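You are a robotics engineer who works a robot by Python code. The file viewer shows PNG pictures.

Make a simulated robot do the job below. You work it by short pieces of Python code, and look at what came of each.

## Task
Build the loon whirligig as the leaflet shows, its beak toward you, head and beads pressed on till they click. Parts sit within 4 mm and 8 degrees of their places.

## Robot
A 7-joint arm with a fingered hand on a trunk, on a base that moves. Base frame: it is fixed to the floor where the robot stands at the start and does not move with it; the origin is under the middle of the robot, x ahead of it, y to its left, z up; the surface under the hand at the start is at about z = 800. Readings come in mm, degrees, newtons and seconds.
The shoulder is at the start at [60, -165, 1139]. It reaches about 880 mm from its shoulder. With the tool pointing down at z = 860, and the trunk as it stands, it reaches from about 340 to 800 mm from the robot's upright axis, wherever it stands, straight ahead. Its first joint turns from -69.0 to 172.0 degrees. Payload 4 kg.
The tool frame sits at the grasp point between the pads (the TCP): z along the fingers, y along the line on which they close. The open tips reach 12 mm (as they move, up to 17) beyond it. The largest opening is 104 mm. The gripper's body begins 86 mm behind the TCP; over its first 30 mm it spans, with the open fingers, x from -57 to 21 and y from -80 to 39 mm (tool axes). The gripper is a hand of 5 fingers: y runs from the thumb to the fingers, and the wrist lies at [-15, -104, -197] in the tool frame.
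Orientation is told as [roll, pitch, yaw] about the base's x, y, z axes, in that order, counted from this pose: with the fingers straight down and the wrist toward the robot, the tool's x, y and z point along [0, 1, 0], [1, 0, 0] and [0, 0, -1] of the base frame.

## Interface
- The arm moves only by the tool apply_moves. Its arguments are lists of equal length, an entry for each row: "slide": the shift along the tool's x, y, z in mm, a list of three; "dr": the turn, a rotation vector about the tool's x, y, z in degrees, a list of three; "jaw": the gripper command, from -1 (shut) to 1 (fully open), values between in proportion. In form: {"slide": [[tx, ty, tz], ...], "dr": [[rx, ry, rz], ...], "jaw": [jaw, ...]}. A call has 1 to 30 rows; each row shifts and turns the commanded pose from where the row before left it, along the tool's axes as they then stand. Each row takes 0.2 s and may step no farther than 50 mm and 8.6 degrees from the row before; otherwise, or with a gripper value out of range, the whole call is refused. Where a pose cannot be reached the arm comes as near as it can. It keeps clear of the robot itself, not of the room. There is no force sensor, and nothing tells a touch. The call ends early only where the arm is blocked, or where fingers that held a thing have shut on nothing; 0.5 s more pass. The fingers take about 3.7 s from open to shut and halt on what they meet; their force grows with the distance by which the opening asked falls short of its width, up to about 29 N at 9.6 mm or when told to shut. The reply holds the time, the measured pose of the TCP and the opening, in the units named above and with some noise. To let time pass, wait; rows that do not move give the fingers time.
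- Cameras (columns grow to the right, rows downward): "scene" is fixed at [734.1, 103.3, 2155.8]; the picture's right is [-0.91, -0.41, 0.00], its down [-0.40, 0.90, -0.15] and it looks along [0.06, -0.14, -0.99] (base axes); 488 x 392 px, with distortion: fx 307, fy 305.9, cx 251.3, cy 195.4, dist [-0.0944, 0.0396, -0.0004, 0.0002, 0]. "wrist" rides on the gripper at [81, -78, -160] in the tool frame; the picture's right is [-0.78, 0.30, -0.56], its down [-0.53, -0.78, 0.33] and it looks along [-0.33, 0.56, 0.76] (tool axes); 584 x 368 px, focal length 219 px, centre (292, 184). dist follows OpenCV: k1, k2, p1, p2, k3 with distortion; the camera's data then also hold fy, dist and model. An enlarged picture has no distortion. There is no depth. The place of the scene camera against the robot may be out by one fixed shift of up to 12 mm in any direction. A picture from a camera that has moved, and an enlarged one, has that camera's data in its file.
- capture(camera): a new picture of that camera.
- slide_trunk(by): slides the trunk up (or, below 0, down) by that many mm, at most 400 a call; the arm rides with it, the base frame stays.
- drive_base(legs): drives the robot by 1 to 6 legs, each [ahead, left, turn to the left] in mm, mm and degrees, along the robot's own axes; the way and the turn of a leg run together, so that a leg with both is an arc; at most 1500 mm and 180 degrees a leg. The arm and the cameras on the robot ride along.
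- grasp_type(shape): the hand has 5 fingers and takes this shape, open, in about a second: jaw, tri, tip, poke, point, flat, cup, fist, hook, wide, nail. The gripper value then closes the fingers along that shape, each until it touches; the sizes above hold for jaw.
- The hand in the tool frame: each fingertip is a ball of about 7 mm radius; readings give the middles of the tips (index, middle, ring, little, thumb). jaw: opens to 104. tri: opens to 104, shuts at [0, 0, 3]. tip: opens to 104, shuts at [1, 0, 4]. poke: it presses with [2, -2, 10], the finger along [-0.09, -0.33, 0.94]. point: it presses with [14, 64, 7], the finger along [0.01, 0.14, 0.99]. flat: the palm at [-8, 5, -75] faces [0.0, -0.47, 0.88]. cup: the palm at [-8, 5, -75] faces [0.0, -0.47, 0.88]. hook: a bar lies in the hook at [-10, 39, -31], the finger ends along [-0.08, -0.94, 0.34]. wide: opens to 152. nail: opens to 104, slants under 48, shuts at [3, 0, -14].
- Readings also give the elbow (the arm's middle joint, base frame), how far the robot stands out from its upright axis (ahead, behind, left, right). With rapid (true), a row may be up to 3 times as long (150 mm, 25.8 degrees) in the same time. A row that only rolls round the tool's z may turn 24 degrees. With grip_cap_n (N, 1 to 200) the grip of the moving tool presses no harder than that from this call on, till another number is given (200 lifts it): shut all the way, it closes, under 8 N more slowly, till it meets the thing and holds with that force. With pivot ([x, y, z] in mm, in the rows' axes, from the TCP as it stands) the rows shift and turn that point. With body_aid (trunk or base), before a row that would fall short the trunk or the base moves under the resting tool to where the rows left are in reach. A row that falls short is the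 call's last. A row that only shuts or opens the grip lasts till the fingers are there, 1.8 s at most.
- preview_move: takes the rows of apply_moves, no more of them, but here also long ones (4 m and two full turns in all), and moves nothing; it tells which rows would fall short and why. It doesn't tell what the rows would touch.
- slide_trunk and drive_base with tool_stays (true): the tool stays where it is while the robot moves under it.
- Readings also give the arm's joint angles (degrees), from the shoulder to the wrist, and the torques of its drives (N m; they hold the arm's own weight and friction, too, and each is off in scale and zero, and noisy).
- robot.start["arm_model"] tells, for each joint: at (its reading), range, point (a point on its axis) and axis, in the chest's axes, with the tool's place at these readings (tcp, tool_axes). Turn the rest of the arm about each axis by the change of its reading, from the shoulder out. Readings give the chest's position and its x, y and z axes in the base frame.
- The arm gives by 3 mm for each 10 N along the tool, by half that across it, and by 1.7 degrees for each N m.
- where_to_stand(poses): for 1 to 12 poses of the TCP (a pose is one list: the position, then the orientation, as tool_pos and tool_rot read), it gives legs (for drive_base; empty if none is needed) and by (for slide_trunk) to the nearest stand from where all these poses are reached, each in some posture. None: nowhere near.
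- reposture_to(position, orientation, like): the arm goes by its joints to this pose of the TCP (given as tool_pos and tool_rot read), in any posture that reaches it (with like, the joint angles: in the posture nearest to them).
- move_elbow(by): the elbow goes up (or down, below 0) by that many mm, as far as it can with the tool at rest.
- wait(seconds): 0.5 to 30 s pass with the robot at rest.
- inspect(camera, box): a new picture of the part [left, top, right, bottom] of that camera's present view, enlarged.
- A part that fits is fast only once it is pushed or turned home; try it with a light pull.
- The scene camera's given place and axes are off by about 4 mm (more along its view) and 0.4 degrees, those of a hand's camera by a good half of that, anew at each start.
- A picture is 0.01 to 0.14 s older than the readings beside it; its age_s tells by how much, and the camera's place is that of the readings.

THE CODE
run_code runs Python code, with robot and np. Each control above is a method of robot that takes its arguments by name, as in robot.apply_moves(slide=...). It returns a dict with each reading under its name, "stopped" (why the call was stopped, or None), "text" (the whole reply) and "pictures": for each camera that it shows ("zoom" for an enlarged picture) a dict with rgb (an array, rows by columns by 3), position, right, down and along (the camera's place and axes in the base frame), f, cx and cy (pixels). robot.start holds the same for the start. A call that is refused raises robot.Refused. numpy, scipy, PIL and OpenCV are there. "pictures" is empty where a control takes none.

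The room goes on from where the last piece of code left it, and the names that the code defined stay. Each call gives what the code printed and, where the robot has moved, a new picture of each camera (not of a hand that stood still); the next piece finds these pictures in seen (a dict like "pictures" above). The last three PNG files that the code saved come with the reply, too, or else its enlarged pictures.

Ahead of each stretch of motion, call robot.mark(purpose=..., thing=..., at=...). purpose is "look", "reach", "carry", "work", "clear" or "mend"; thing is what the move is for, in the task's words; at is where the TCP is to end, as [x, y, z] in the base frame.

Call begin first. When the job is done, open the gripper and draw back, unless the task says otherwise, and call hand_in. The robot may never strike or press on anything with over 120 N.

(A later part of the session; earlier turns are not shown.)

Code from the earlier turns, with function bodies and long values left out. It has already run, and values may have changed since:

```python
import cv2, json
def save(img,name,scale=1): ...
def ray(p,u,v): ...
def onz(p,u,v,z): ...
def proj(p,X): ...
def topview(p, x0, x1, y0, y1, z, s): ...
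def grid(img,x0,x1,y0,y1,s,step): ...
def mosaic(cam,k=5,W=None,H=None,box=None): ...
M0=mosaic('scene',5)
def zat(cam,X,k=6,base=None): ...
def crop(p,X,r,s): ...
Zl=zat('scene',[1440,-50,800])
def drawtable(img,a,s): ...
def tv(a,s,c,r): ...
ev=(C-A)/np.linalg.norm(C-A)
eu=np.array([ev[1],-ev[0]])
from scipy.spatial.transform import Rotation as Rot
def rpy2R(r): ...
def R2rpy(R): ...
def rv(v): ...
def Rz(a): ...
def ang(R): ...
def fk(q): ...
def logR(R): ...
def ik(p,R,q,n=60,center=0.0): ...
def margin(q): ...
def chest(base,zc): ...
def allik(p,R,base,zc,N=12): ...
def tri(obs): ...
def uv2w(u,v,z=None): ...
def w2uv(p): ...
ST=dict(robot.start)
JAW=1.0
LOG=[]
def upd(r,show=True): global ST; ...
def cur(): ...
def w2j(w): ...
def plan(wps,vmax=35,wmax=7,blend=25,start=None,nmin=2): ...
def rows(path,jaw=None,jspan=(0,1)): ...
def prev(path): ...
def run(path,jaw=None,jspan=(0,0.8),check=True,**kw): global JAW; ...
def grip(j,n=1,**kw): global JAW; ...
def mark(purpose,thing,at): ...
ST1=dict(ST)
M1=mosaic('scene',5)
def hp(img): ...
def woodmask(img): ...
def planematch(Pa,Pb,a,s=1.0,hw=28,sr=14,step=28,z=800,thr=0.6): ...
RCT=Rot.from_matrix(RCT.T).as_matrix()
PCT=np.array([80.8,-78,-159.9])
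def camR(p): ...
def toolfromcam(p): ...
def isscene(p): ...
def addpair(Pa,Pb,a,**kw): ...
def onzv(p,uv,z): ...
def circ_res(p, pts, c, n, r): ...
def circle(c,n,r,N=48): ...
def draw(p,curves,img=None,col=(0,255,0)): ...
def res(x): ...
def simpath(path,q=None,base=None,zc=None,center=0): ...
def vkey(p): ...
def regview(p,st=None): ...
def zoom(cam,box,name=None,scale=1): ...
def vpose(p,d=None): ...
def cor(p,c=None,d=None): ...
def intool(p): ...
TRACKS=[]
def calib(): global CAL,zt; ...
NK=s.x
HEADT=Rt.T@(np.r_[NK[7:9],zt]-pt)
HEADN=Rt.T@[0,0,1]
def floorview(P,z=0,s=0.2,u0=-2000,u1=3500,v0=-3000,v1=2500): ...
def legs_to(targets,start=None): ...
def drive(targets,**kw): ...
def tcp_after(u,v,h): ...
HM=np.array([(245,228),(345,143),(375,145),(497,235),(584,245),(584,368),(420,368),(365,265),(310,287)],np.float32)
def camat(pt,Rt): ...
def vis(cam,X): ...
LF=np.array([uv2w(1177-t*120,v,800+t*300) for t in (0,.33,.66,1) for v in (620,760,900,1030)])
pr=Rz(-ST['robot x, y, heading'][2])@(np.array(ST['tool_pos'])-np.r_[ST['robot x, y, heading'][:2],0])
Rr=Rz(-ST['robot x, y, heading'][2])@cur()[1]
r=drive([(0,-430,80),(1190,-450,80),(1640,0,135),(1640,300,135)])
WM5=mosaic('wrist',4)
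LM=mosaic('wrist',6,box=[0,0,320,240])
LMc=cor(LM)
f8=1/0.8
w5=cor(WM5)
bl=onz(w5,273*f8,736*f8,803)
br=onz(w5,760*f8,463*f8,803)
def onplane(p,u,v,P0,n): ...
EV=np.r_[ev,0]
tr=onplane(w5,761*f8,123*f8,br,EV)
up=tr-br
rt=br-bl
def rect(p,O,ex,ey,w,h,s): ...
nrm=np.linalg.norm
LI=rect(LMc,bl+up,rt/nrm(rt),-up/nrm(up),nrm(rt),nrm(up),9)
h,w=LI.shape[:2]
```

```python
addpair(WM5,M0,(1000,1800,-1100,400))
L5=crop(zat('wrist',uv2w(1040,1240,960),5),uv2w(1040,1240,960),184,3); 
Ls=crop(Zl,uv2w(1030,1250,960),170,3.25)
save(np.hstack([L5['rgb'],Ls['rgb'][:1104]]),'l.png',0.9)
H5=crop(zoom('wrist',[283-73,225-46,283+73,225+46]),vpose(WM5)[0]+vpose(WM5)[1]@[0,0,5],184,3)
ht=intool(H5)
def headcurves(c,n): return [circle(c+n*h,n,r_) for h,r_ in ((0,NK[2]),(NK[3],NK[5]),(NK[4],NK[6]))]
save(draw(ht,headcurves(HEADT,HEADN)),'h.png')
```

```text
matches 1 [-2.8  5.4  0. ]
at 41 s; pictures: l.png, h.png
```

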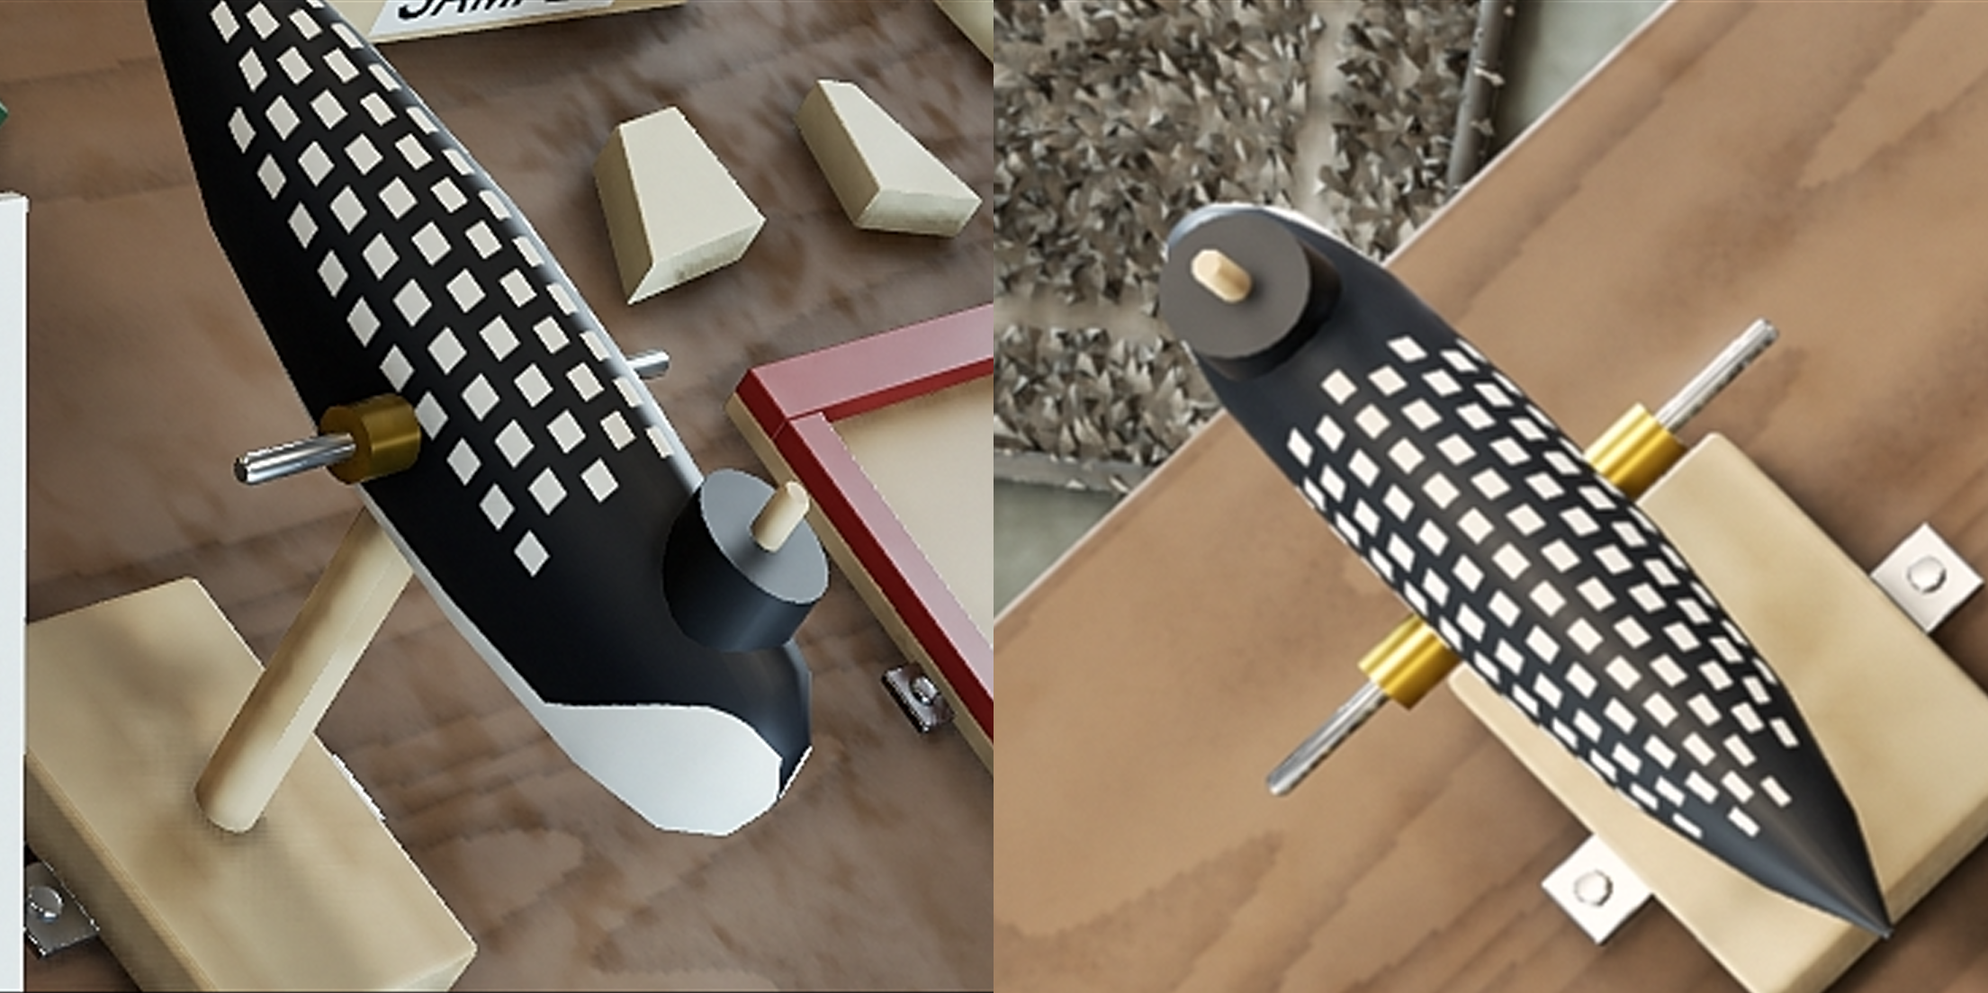

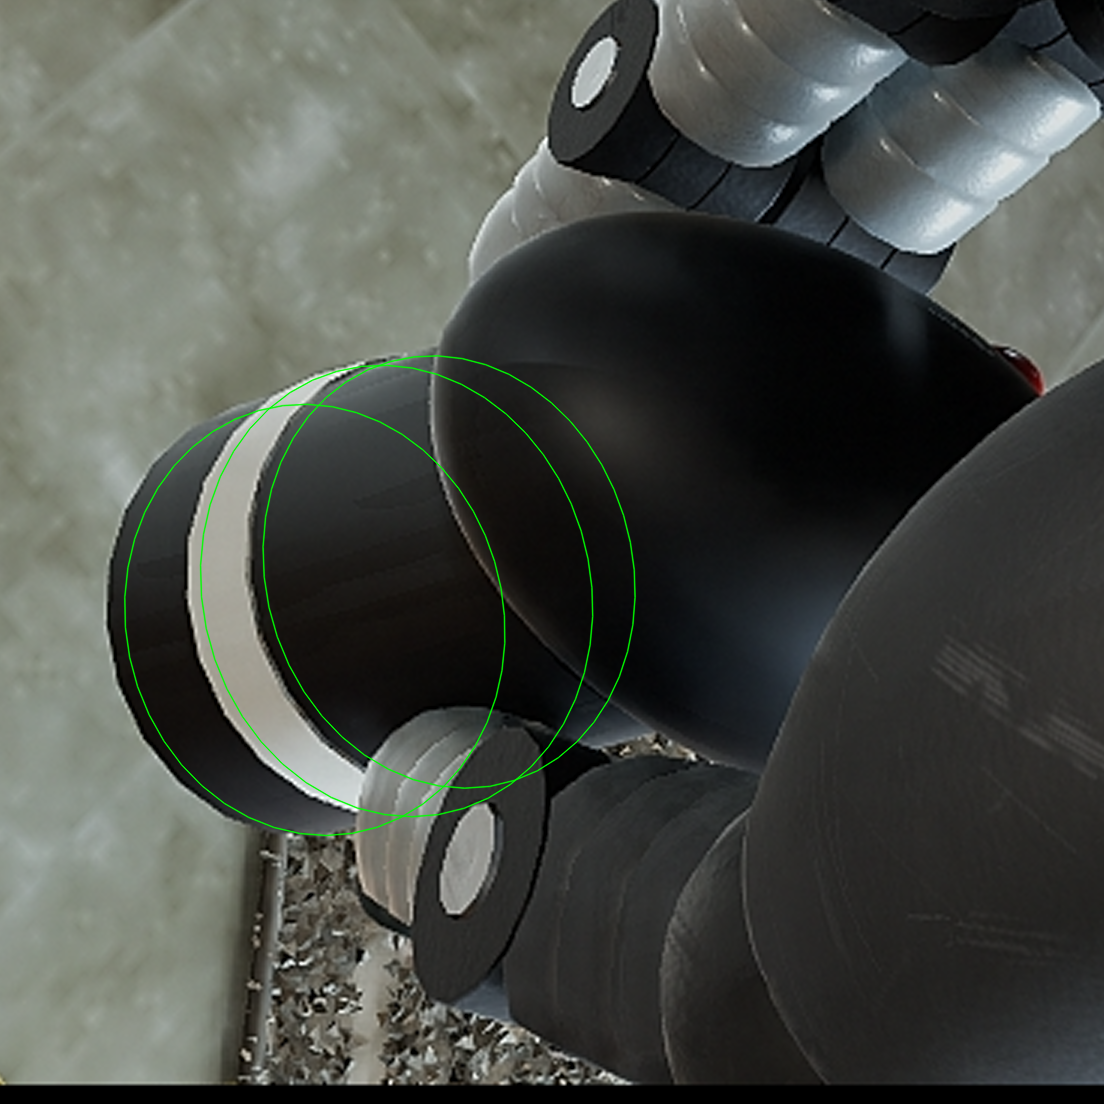

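```python
k9=1/0.9
def L_(u,v): return (L5,u*k9,v*k9)
def S_(u,v): return (Ls,u*k9-1104,v*k9)
FT=dict(axL=[L_(240,469),S_(1767,329)],spL=[L_(346,445),S_(1663,424)],axR=[L_(665,362),S_(1275,787)],peg=[L_(796,495),S_(1209,266)],neck=[L_(765,536),S_(1236,287)],screw=[L_(43,903),S_(1926,574)])
def ctri(t): return tri([(cor(P),u,v) for P,u,v in t])
for n,t in FT.items():
    X,e=ctri(t); print(n,X,w2uv(X),e)
for b in [(1560,1100,135),(1520,1100,135),(1560,1200,150),(1560,1250,160)]:
  for psi in (90,115):
    for zc in (1404,1250,1150):
        c,Rc=chest((*uv2w(b[0],b[1]),b[2]),zc)
        q,e=ik(Rc.T@(uv2w(1110,1490,840)-c),Rc.T@rpy2R([0,0,psi]),ST['joint angles'],center=5)
        print(b,psi,zc,q,round(e),round(margin(q)),w2uv(c+Rc@fk(q)[2][3]))
```

```text
axL [1346.  -109.9  959.6] [1017.5 1174.3  959.6] [0.6 0.6]
spL [1358.6  -77.5  960. ] [1018.3 1209.   960. ] [0.1 0.1]
axR [1402.6   42.5  960.1] [1018.4 1336.8  960.1] [0.8 0.8]
peg [1444.7  -59.8 1016.7] [1093.  1255.3 1016.7] [0.4 0.4]
neck [1444.5  -59.5 1003.9] [1092.7 1255.4 1003.9] [0.5 0.5]
screw [1352.7  -92.   804.8] [1017.6 1193.4  804.8] [0.2 0.2]
(1560, 1100, 135) 90 1404 [ 51.2  27.2 -89.1  69.8  20.3 -70.8 111.4] 0 44 [1418.8 1499.2 1196.5]
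(1560, 1100, 135) 90 1250 [ 63.8  37.5 -86.9  93.8  30.6 -88.  108. ] 0 27 [1429.5 1552.9 1113.3]
(1560, 1100, 135) 90 1150 [ 75.3  40.8 -86.7 102.1  40.6 -96.  106.2] 0 19 [1426.9 1571.7 1068.9]
(1560, 1100, 135) 115 1404 [ 51.   34.1 -91.   75.4  16.2 -54.4  94.6] 0 56 [1447.8 1525.5 1207.3]
(1560, 1100, 135) 115 1250 [ 61.9  44.7 -85.8  98.9  27.9 -71.2  87.2] 0 44 [1468.4 1572.3 1118.5]
(1560, 1100, 135) 115 1150 [ 70.6  48.1 -81.6 107.3  37.5 -80.6  82.7] 0 34 [1471.  1587.6 1060.1]
(1520, 1100, 135) 90 1404 [ 49.2  33.  -90.   78.8  18.1 -73.1 114.7] 0 42 [1408.8 1519.  1198.4]
(1520, 1100, 135) 90 1250 [ 62.1  43.  -87.6 102.1  29.4 -89.6 110.7] 0 25 [1419.7 1567.8 1115.7]
(1520, 1100, 135) 90 1150 [ 74.5  46.3 -87.5 110.5  40.3 -97.4 108.9] 0 18 [1417.  1585.5 1071.5]
(1520, 1100, 135) 115 1404 [ 48.8  39.6 -91.7  83.3  12.8 -56.3  98.1] 0 55 [1438.1 1541.6 1211.2]
(1520, 1100, 135) 115 1250 [ 59.9  50.3 -86.3 106.5  25.7 -72.2  89.7] 0 37 [1460.6 1583.8 1123.1]
(1520, 1100, 135) 115 1150 [ 68.9  53.9 -81.7 115.1  36.6 -81.4  84.8] 0 29 [1464.5 1597.7 1063.7]
(1560, 1200, 150) 90 1404 [ 46.9  36.1 -89.2  83.9  20.8 -82.5 127.2] 0 33 [1361.3 1588.8 1196.7]
(1560, 1200, 150) 90 1250 [ 62.4  46.  -90.  107.1  33.6 -98.  125.9] 0 17 [1354.3 1637.5 1122. ]
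(1560, 1200, 150) 90 1150 [  79.    49.3  -94.2  115.6   46.9 -103.9  126.3] 0 11 [1344.5 1653.5 1091.2]
(1560, 1200, 150) 115 1404 [ 46.2  42.7 -91.6  89.8  12.1 -67.8 111.7] 0 47 [1386.  1617.  1210.3]
(1560, 1200, 150) 115 1250 [ 58.1  53.4 -87.2 113.   24.6 -83.3 104.6] 0 31 [1394.8 1661.4 1124.7]
(1560, 1200, 150) 115 1150 [ 69.1  57.3 -83.9 121.9  36.2 -92.  100.6] 0 22 [1393.9 1675.8 1069.6]
(1560, 1250, 160) 90 1404 [ 44.   41.1 -88.4  89.5  22.6 -87.  136. ] 0 28 [1318.6 1623.1 1200. ]
(1560, 1250, 160) 90 1250 [  61.5   51.5  -91.3  112.8   36.5 -101.8  136.1] 0 13 [1303.7 1668.2 1130. ]
(1560, 1250, 160) 90 1150 [  81.1   55.   -98.   121.6   51.  -106.9  137.2] 0 8 [1292.4 1681.5 1103. ]
(1560, 1250, 160) 115 1404 [ 43.3  47.4 -91.7  95.5  11.9 -73.8 121.1] 0 41 [1338.3 1651.4 1215.3]
(1560, 1250, 160) 115 1250 [ 55.9  58.8 -88.  119.   24.4 -88.8 114.4] 0 25 [1342.5 1694.9 1132.3]
(1560, 1250, 160) 115 1150 [ 68.3  63.1 -85.3 128.3  36.9 -97.2 110.4] 0 16 [1341.6 1708.7 1078.1]
at 41 s; pictures: none, as the robot has not moved
```

```python
TRACKS+= [FT[n] for n in ('axL','peg','screw','neck')]
us=range(900,550,-75); vs=range(1700,800,-100)
for b in [(1560,1000,160),(1560,1100,160),(1560,1150,180),(1560,1250,180),(1560,1300,200)]:
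    cam=camat(uv2w(b[0],b[1],0)+Rz(b[2])@pr,Rz(b[2])@Rr); print(b,w2uv(cam['position']))
    for u in us: print(u,''.join('#' if x else '.' for x in vis(cam,[uv2w(u,v,810) for v in vs])))
save(floorview(cor(M1),800,0.8,-100,1300,-100,2200),'f.png')
```

```text
(1560, 1000, 160) [1137.3 1122.2 1401. ]
900 ########.
825 ########.
750 ########.
675 ########.
600 ########.
(1560, 1100, 160) [1137.3 1222.2 1401. ]
900 #######..
825 #######..
750 #######..
675 #######..
600 #######..
(1560, 1150, 180) [1121.  1120.3 1401. ]
900 ...######
825 ..#######
750 .########
675 #########
600 #########
(1560, 1250, 180) [1121.  1220.3 1401. ]
900 ..######.
825 .#######.
750 ########.
675 ########.
600 ########.
(1560, 1300, 200) [1157.6 1121.9 1401. ]
900 ....#####
825 ....#####
750 ...######
675 ...######
600 ..#######
at 41 s; pictures: f.png
```

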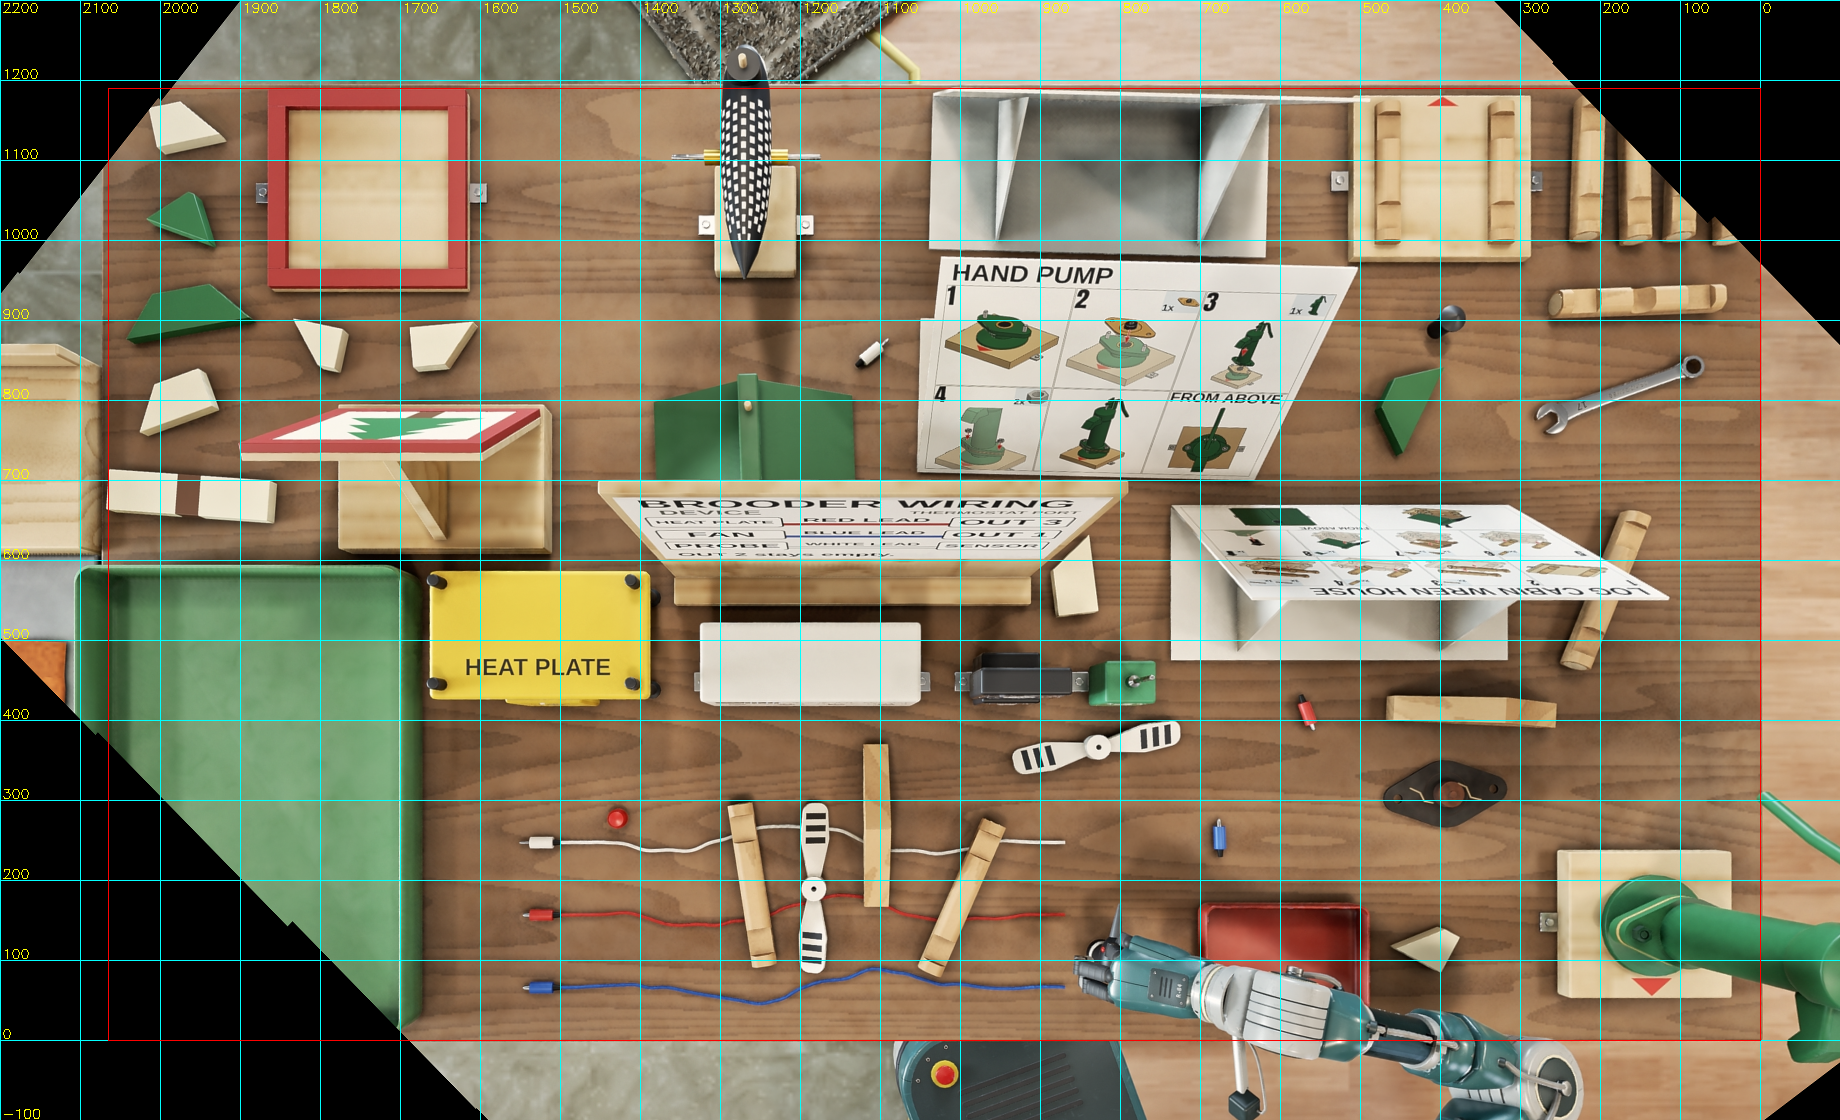

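```python
mark('carry','loon head',tcp_after(1560,1110,160))
r=drive([(1560,1110,160)])
WM6=mosaic('wrist',4); save(WM6['rgb'],'w.png',0.8)
addpair(WM6,M0,(900,1800,-500,900))
```

```text
[[243.8, -764.3, 24.1]]
{'stopped': None, 'time_s': 47.3, 'tool_pos': [1519.1, 9.7, 1243.9], 'tool_rot': [-0.7, 0.8, 113.5], 'grip_width': 21.1, 'joint angles': [78.2, 71.0, -65.0, 145.7, 63.2, -116.1, 109.4], 'elbow': [1831.0, 157.4, 1382.2], 'robot x, y, heading': [1838.7, -352.0, 160.0], 'chest position': [1779.6, -352.3, 1406.5]}
base uv [1563.4 1116.   160. ] tool uv [1139.  1346.  1243.9]
matches 83 [-4.9  5.6  0. ]
at 47 s; pictures: scene, wrist, w.png
```

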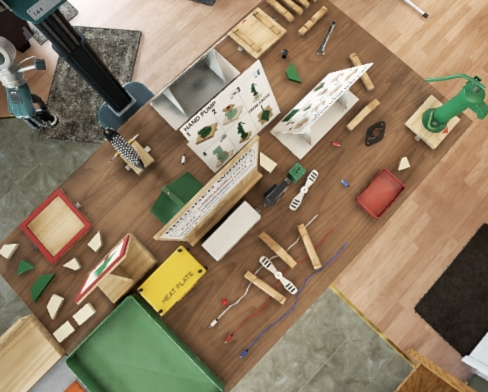

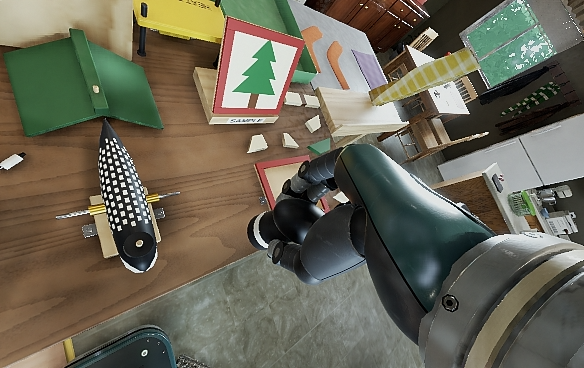

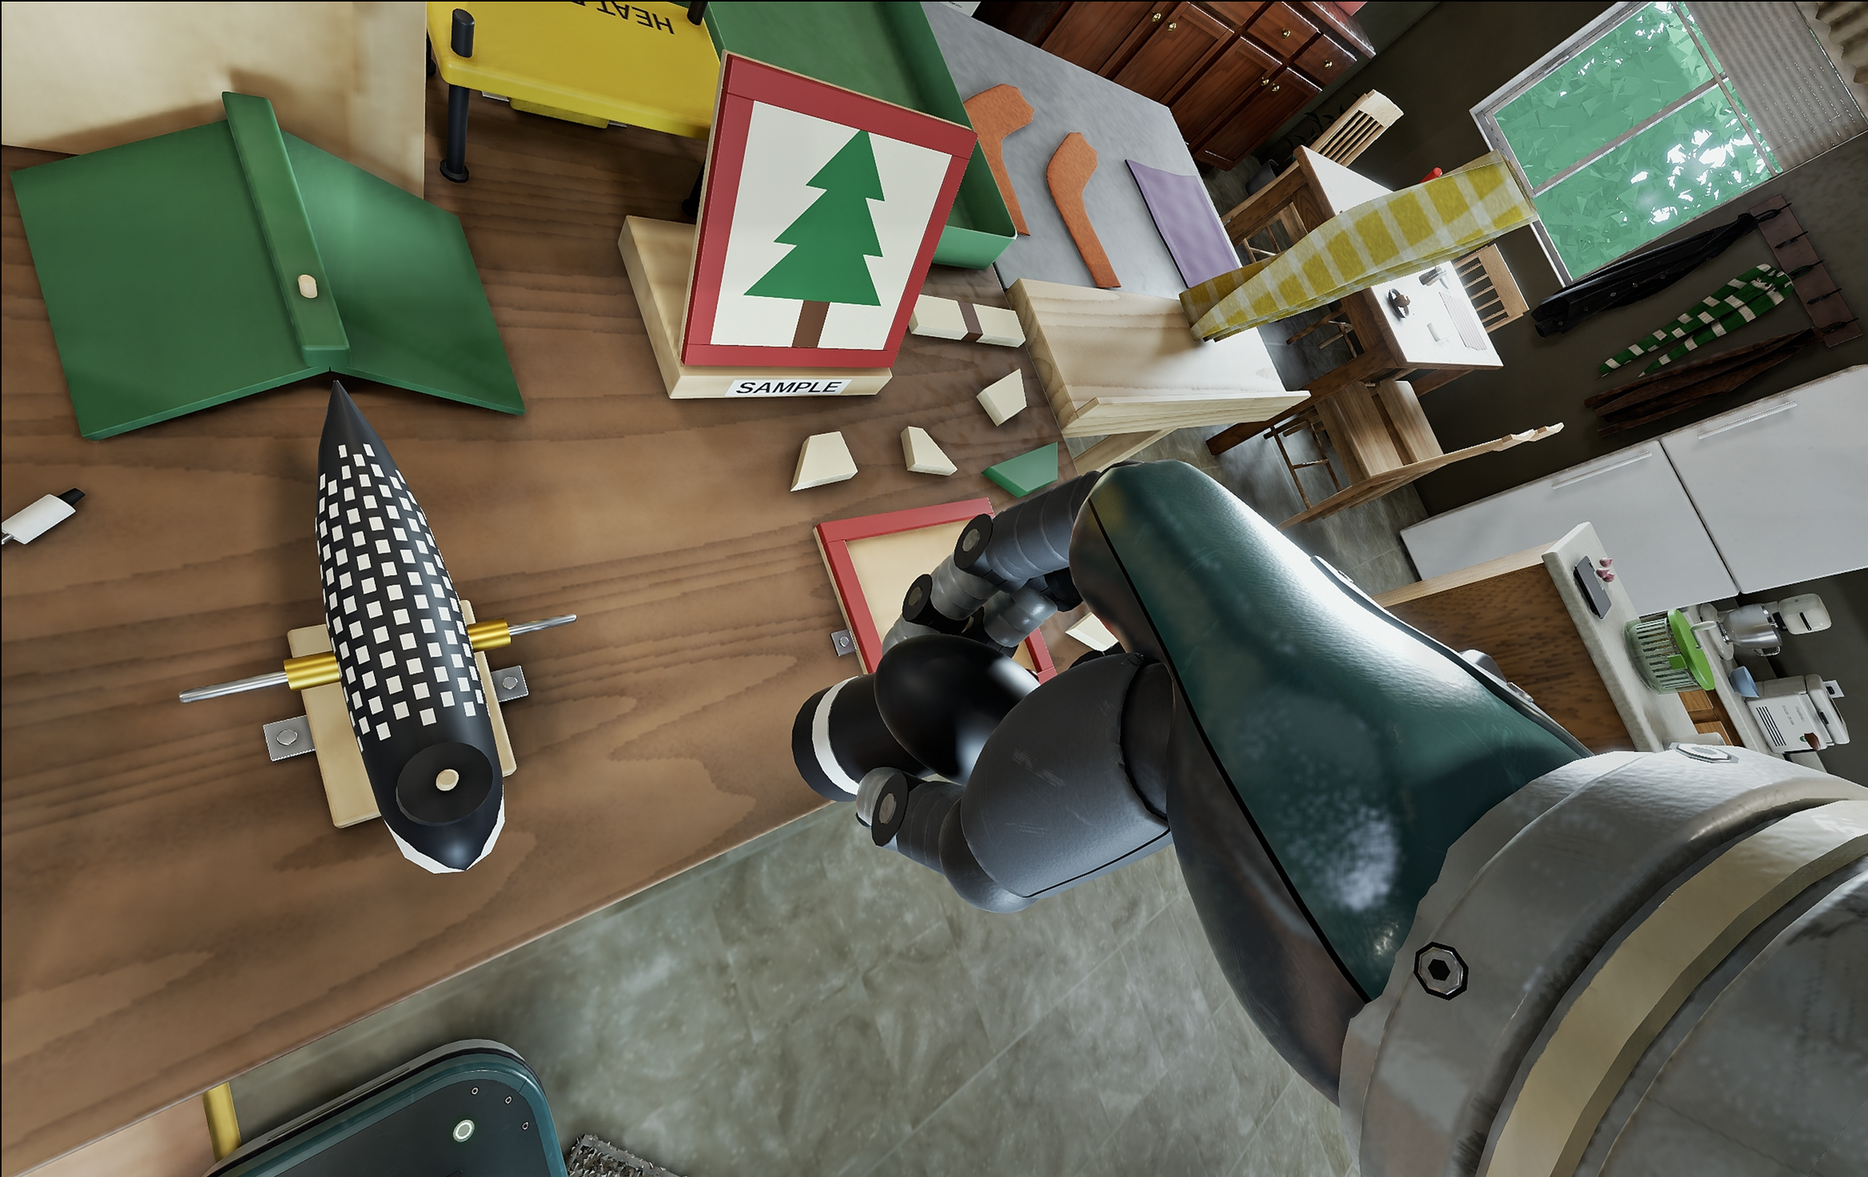

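```python
print(r['text'])
L6=crop(zat('wrist',uv2w(1040,1250,960),3.6),uv2w(1040,1250,960),292,2.6); save(L6['rgb'][270:1250],'l.png')
M2=mosaic('scene',4,box=[0,0,244,196]); m2=cor(M2)
bx,by,bh=ST['robot x, y, heading']
box=np.array([[240,240,0],[240,-240,0],[-240,-240,0],[-240,240,0],[240,240,0]])@Rz(bh).T+[bx,by,0]
save(draw(m2,[box,box+[0,0,250],np.array([[bx,by,0],[bx,by,1400]]),[ST['chest position']],[ST['tool_pos']]]),'s.png')
```

```text
time_s: 47.3
tool_pos: [1519.1, 9.7, 1243.9]
tool_rot: [-0.7, 0.8, 113.5]
grip_width: 21.1
shape: tri
fingertips: [[11.2, 18.9, 3.7], [-8.9, 17.6, 4.1], [-25.1, -4.1, -65.2], [-36.7, -4.9, -71.4], [-0.5, -22.5, 2.7]]
joint angles: [78.2, 71.0, -65.0, 145.7, 63.2, -116.1, 109.4]
joint torques: [13.18, 1.46, 6.68, -0.27, -0.77, -0.5, 0.06]
elbow: [1831.0, 157.4, 1382.2]
trunk travel left (down, up): [-898.0, 12.0]
robot x, y, heading: [1838.7, -352.0, 160.0]
stands out: [472.0, 238.0, 243.0, 529.0]
chest position: [1779.6, -352.3, 1406.5]
chest axes: [[-0.9361, 0.3495, -0.0396], [-0.3493, -0.9369, -0.0119], [-0.0413, 0.0027, 0.9991]]
at 47 s; pictures: l.png, s.png
```

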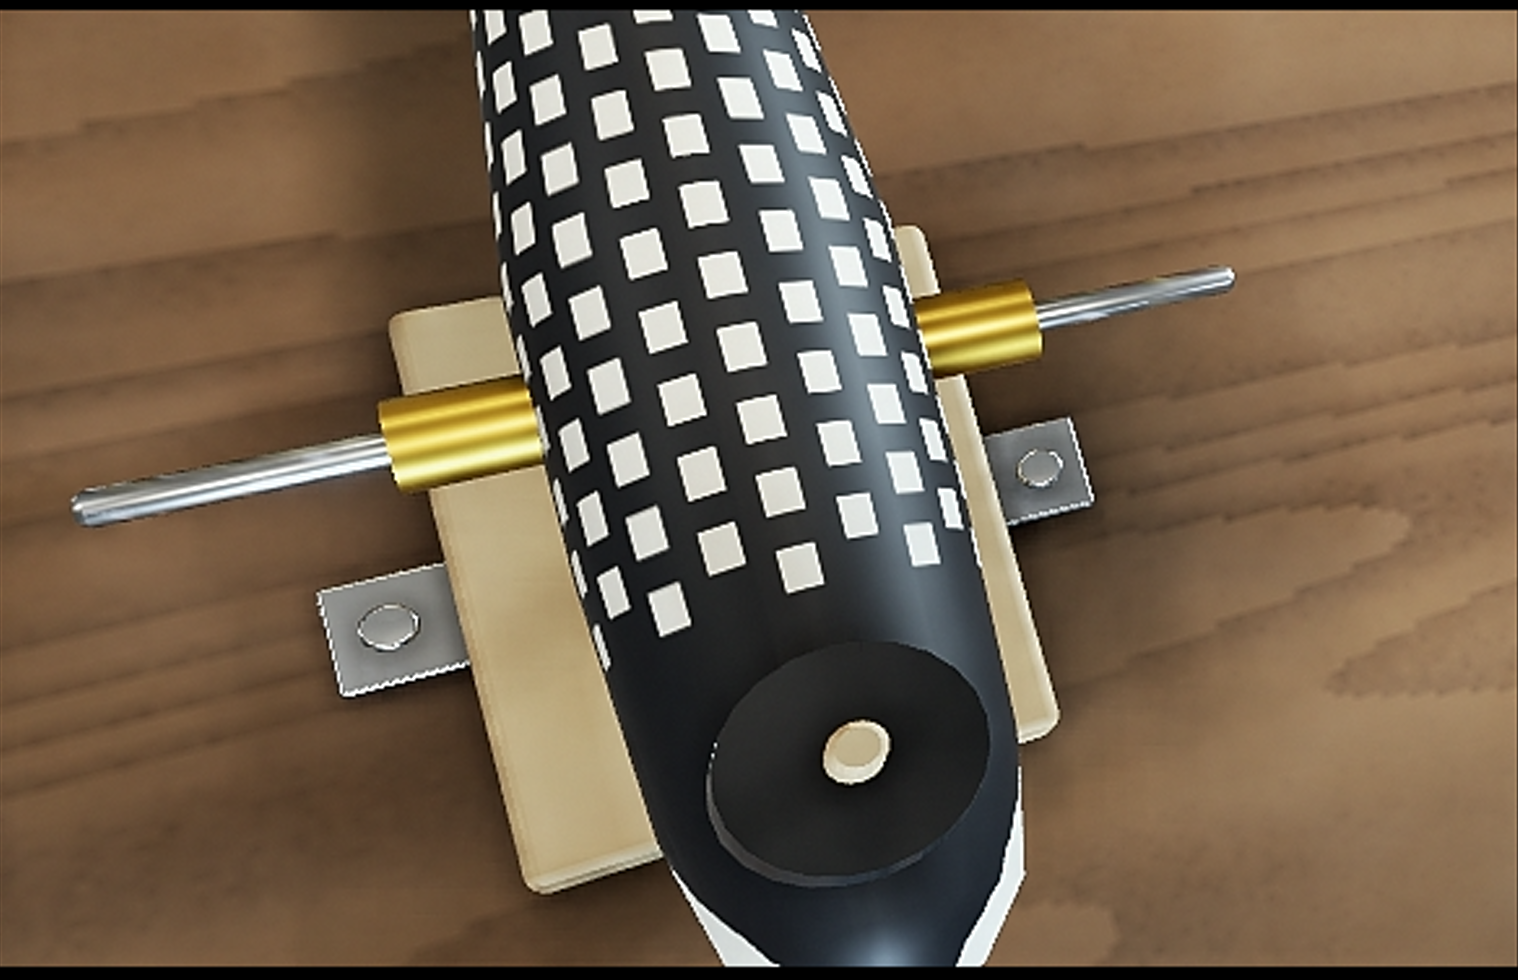

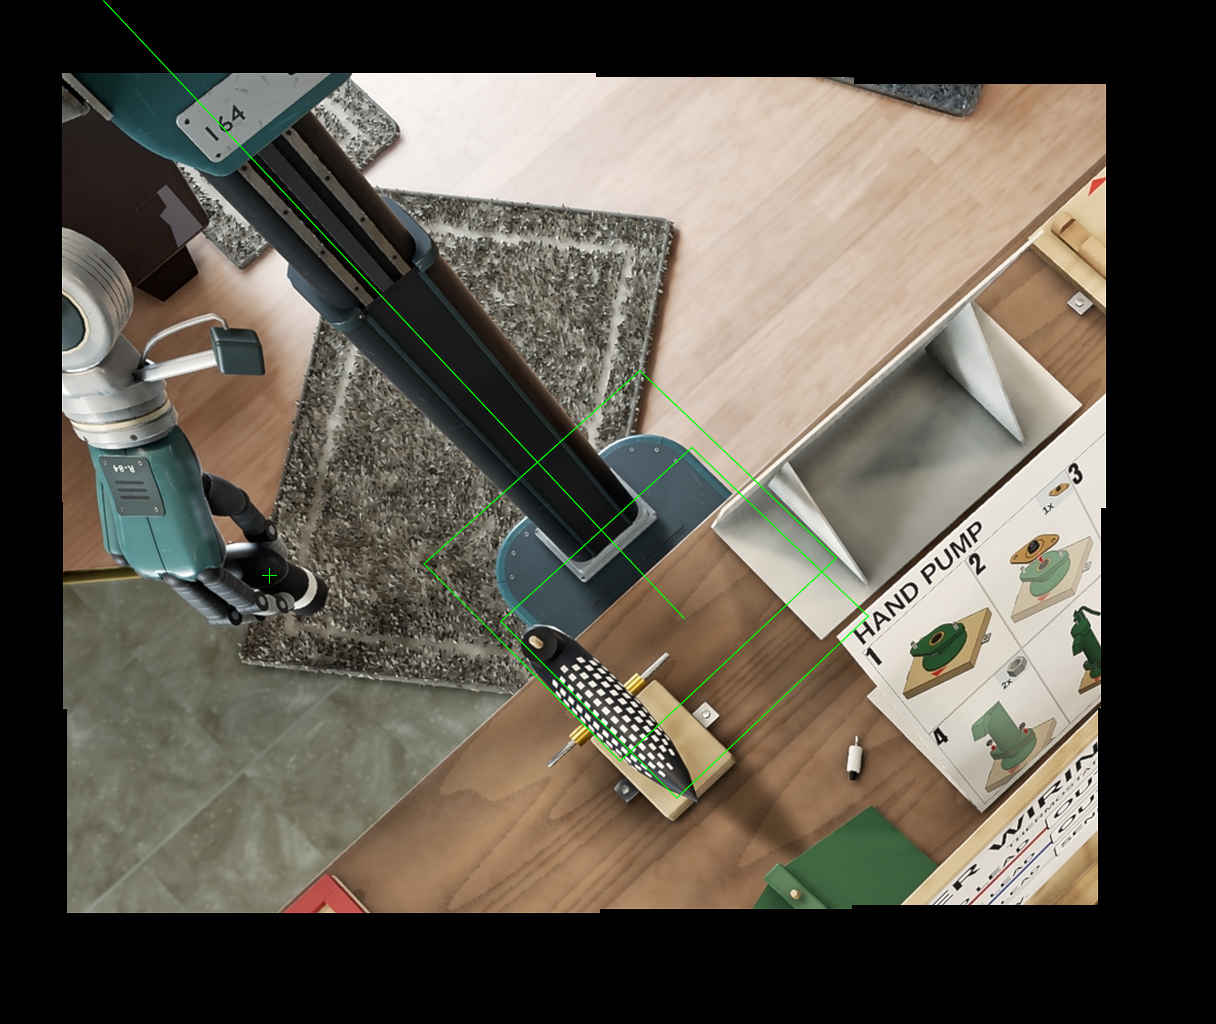

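```python
def L6_(u,v): return (L6,u,v+270)
FT['axL'].append(L6_(73,510)); FT['axR']=[FT['axR'][1],L6_(1235,277)]; FT['spL'].append(L6_(387,447)); FT['peg'].append(L6_(859,746)); FT['neck'].append(L6_(852,757)); FT['screw'].append(L6_(388,626))
FT['screw2']=[S_(1593,888),L6_(1040,466)]; FT['spR']=[S_(1383,686),L6_(1036,316)]
TRACKS=[FT[n] for n in ('axL','peg','screw','neck','screw2')]
calib()
for n,t in FT.items():
    X,e=ctri(t); print(n,X,w2uv(X),e)
def cmdpose():
    # pose that the rows start from, read off the preview's fingertips (moves nothing)
    F=np.array(ST['fingertips']); Aa=[];Bb=[]
    for sl in ([0,0,0],[700.3,0.2,0.4],[-700.6,0.5,0.1],[0.2,700.7,0.6],[0.7,-700.1,0.3],[0.4,0.8,700.2],[0.1,0.3,-700.8]):
        o=robot.preview_move(slide=[sl],dr=[[0,0,0]],jaw=[JAW])
        Bb+=o['fingertips at the last pose, as now bent (base frame)']; Aa+=list(F+sl)
    Aa=np.array(Aa);Bb=np.array(Bb); Rr_=Rot.align_vectors(Bb-Bb.mean(0),Aa-Aa.mean(0))[0].as_matrix()
    return Bb.mean(0)-Rr_@Aa.mean(0),Rr_
pc,Rc_=cmdpose(); print(pc,R2rpy(Rc_),ST['tool_pos'],ST['tool_rot'])
```

```text
CAL [-0.03, 0.5, 0.32, -0.23, -0.19, 0.0, 0.75, -3.74, 6.13, 0.13, -0.08, -0.04, -0.19] 
sd [0.5, 0.52, 1.73, 0.05, 0.05, 0.05, 1.51, 1.41, 1.91, 0.06, 0.05, 0.04, 1.75] med res 0.18558244774785077 view rms 0.31499265503673857
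axL [1346.6 -111.6  960.5] [1018.6 1172.9  960.5] [0.5 0.9 0.5]
spL [1359.2  -78.7  960.7] [1019.1 1208.1  960.7] [0.3 0.1 0.3]
axR [1403.3   41.7  960.3] [1019.3 1336.3  960.3] [0.8 0.8]
peg [1445.2  -60.9 1017.3] [1093.9 1254.4 1017.3] [0.2 0.3 0.3]
neck [1445.1  -61.  1004.6] [1093.8 1254.2 1004.6] [0.4 0.4 0.2]
screw [1353.4  -93.3  805.6] [1018.7 1192.5  805.6] [0.1 0.2 0. ]
screw2 [1396.    23.2  805.9] [1018.8 1316.5  805.9] [0.2 0.2]
spR [1390.9    8.5  960.6] [1019.1 1300.9  960.6] [0.6 0.6]
[1524.8   13.9 1242.7] [ -0.4   1.  113.5] [1519.1, 9.7, 1243.9] [-0.7, 0.8, 113.5]
at 47 s; pictures: scene, wrist
```

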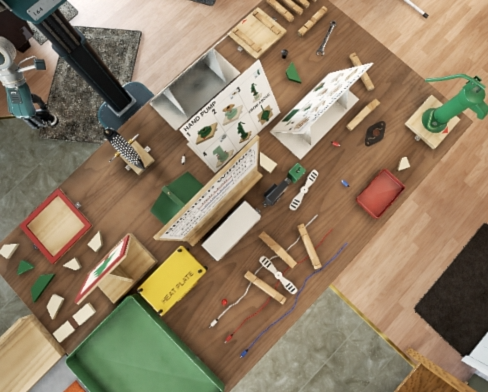

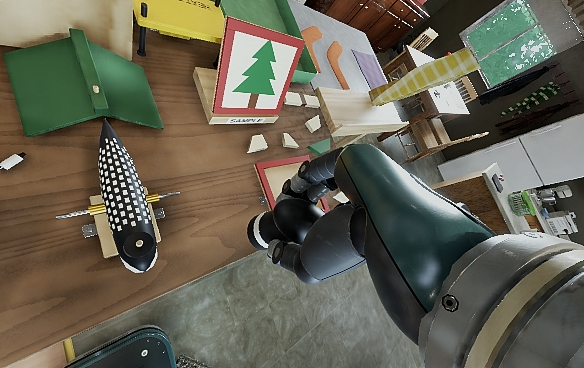

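```python
def go(wps,jaw=None,jspan=(0,0.8),vmax=35,wmax=7,blend=25,nmin=2,**kw):
    r=run(plan(wps,vmax=vmax,wmax=wmax,blend=blend,start=cmdpose(),nmin=nmin),jaw=jaw,jspan=jspan,**kw)
    p,R=cur(); Rg=[w[1] for w in wps if w[1] is not None]
    print('tool uv',w2uv(p),'err uv',Rz(20)@(p-wps[-1][0]),'rot err',Rz(20)@ang(R@Rg[-1].T) if Rg else '')
    return r
HP=uv2w(1100,1500,840)
mark('carry','loon head',HP)
Rs=rpy2R([0,0,80])@rv([0,-1.5,0])
r=go([(HP+[0,0,70],Rs),(HP+[0,0,4],Rs)])
H7=crop(zoom('wrist',[283-73,225-46,283+73,225+46]),cur()[0]+cur()[1]@[0,0,5],184,3)
save(draw(intool(H7),headcurves(HEADT,HEADN)),'h.png')
```

```text
{'stopped': None, 'time_s': 50.7, 'tool_pos': [1534.0, 173.0, 843.8], 'tool_rot': [-1.8, -0.5, 79.7], 'grip_width': 21.1, 'joint angles': [42.9, 57.2, -88.8, 88.0, 28.4, -75.5, 135.9], 'elbow': [1804.8, 125.7, 1255.2], 'robot x, y, heading': [1838.7, -352.0, 160.0], 'chest position': [1777.0, -344.7, 1404.7]}
EXTRA {"joints allow a turn about the tool's z of": [90.0, -180.0]}
tool uv [1097.  1504.5  843.8] err uv [-3.   4.5 -0.2] rot err [ 0.5 -0.2 -0.3]
at 51 s; pictures: scene, wrist, h.png
```

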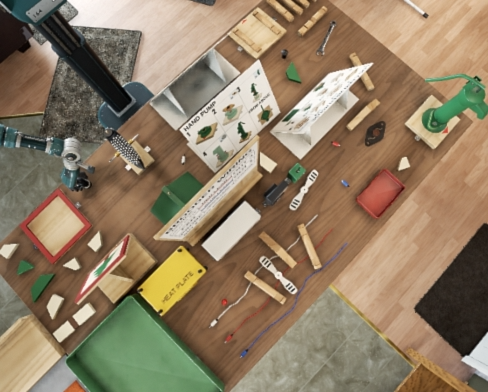

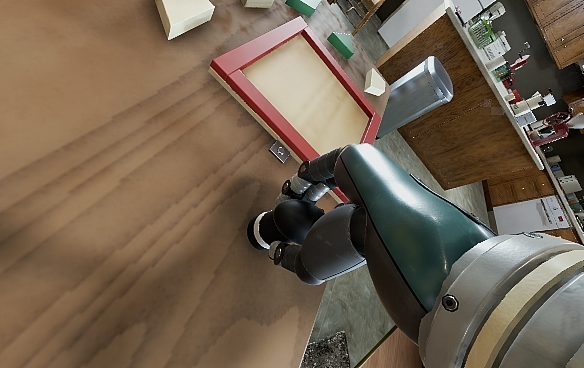

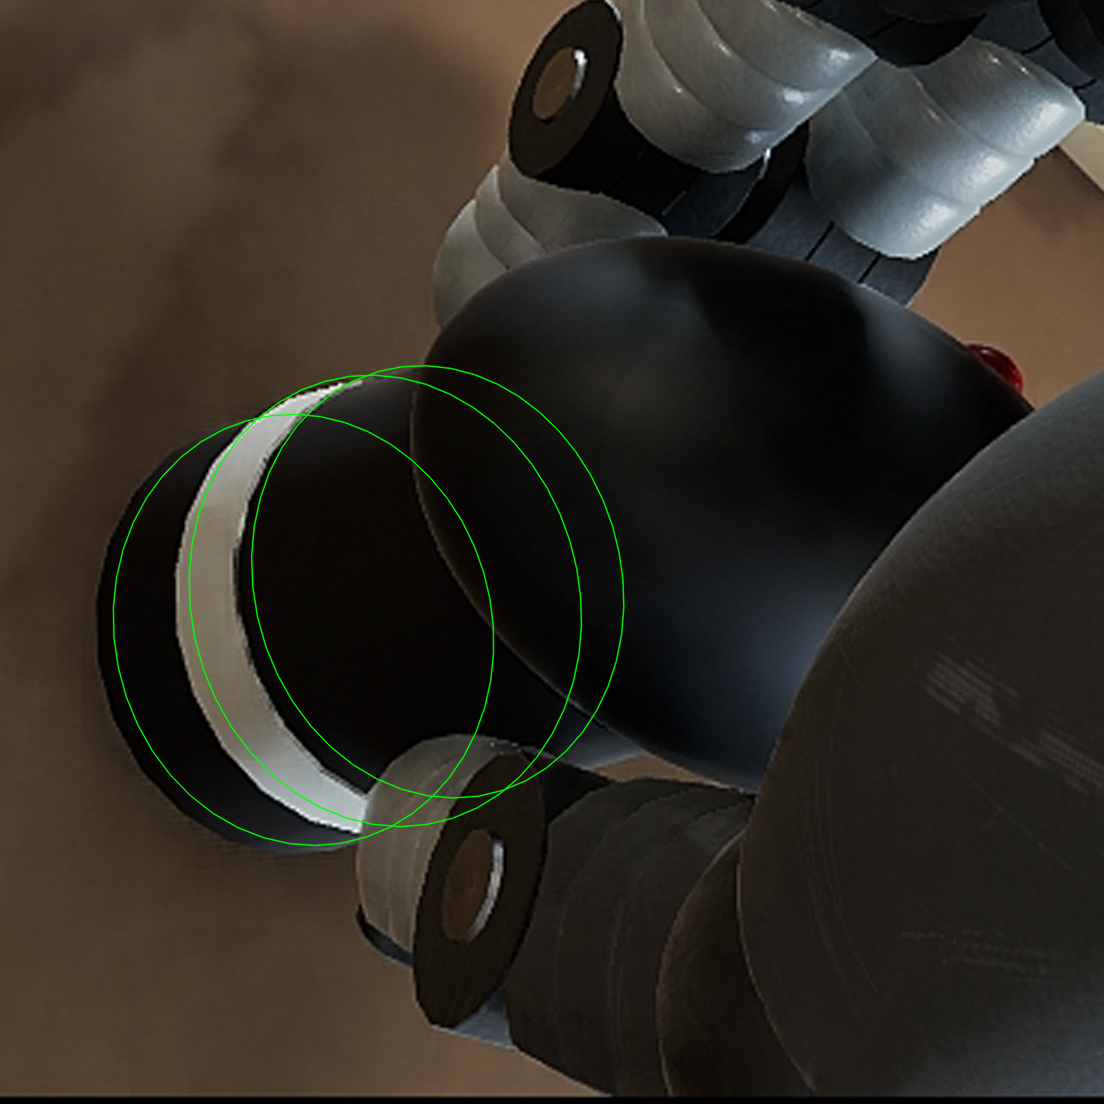

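```python
def rel(d,dR=None,jaw=None,n=2,pivot=None,jspan=(0,1),**kw):
    # d in table frame (u,v,z); dR rotation vector in table frame, about pivot (tool coords)
    p,R=cur(); d=Rz(-20)@np.array(d,float); w=Rz(-20)@np.array(dR if dR is not None else [0,0,0],float); pv=np.zeros(3) if pivot is None else np.array(pivot,float)
    path=[]
    for s_ in np.linspace(0,1,n+1):
        R2=rv(w*s_)@R; path.append((p+d*s_+R@pv-R2@pv,R2))
    r=run(path,jaw=jaw,jspan=jspan,**kw); p2,R2=cur(); print('tool uv',w2uv(p2),'moved',Rz(20)@(p2-p),'turned',Rz(20)@ang(R2@R.T)); return r
r=rel([0,0,-5.5])
mark('clear','loon head',cur()[0]+[0,0,100])
r=grip(w2j(60))
H8=crop(zoom('wrist',[283-73,225-46,283+73,225+46]),cur()[0]+cur()[1]@[0,0,5],184,3)
save(draw(intool(H8),headcurves(HEADT,HEADN)),'h.png',0.6)
HS=np.array([(9,22,4,8),(-9,22,4,8),(0,-23,3,8),(9,35,-12,9),(-9,37,-12,9),(10,42,-35,10),(-9,45,-35,10),(10,32,-55,11),(-9,34,-55,11),(11,20,-75,13),(-9,22,-73,13),(-28,20,-77,13),(-46,15,-82,12),
 (-27,25,-30,10),(-43,20,-42,9),(-26,0,-35,9),(-25,-7,-58,8),(-37,-7,-65,8),(0,-34,-22,10),(3,-42,-55,14),(5,-38,-90,19),(-15,-71,-153,37),(-15,-56,-133,34),(0,-32,-112,22),(-33,-32,-112,22),(3,-8,-92,20),(-38,-8,-92,20),(-15,-104,-197,56),(87,-88,-174,24),(50,-84,-170,10)],float)
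def armspheres(st):
    p=np.array(st['tool_pos']); R=rpy2R(st['tool_rot']); return np.c_[p+HS[:,:3]@R.T,HS[:,3]]
def drawsph(P,S,img=None):
    img=(P['rgb'] if img is None else img).copy()
    for s_ in S:
        u,v=proj(P,s_[:3])[0]; cv2.circle(img,(int(u),int(v)),int(s_[3]*P['f']/((s_[:3]-P['position'])@P['along'])),(0,255,0),1)
    return img
o=[]
for Mx,st in((M0,robot.start),(M1,ST1),(M2,[s_ for s_ in LOG if s_['time_s']==47.3][0])):
    q=crop(cor(Mx),np.array(st['tool_pos'])+rpy2R(st['tool_rot'])@[0,-40,-110],280,1.1); o.append(drawsph(q,armspheres(st)))
save(np.hstack(o),'m.png')
```

```text
{'stopped': None, 'time_s': 51.4, 'tool_pos': [1532.3, 171.4, 839.3], 'tool_rot': [-1.8, -0.5, 79.7], 'grip_width': 21.2, 'joint angles': [42.6, 56.4, -88.8, 86.9, 28.1, -75.0, 136.0], 'elbow': [1805.1, 126.0, 1252.2], 'robot x, y, heading': [1838.7, -352.0, 160.0], 'chest position': [1777.0, -344.7, 1404.7]}
EXTRA {"joints allow a turn about the tool's z of": [90.0, -180.0]}
tool uv [1095.9 1502.4  839.3] moved [-1.1 -2.1 -4.5] turned [0. 0. 0.]
{'stopped': None, 'time_s': 54.0, 'tool_pos': [1535.4, 167.3, 839.4], 'tool_rot': [-1.7, -0.5, 79.8], 'grip_width': 60.8, 'joint angles': [42.3, 56.7, -88.8, 87.9, 27.8, -75.4, 136.5], 'elbow': [1802.6, 123.8, 1251.4], 'robot x, y, heading': [1838.7, -352.0, 160.0], 'chest position': [1777.3, -344.9, 1404.7]}
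EXTRA {"joints allow a turn about the tool's z of": [90.0, -180.0]}
[[8.0, 37.3, 3.9], [-7.7, 37.6, 3.5], [-25.0, -6.8, -54.2], [-36.2, -7.9, -61.9], [-0.5, -38.6, 3.0]]
at 54 s; pictures: scene, wrist, h.png, m.png
```

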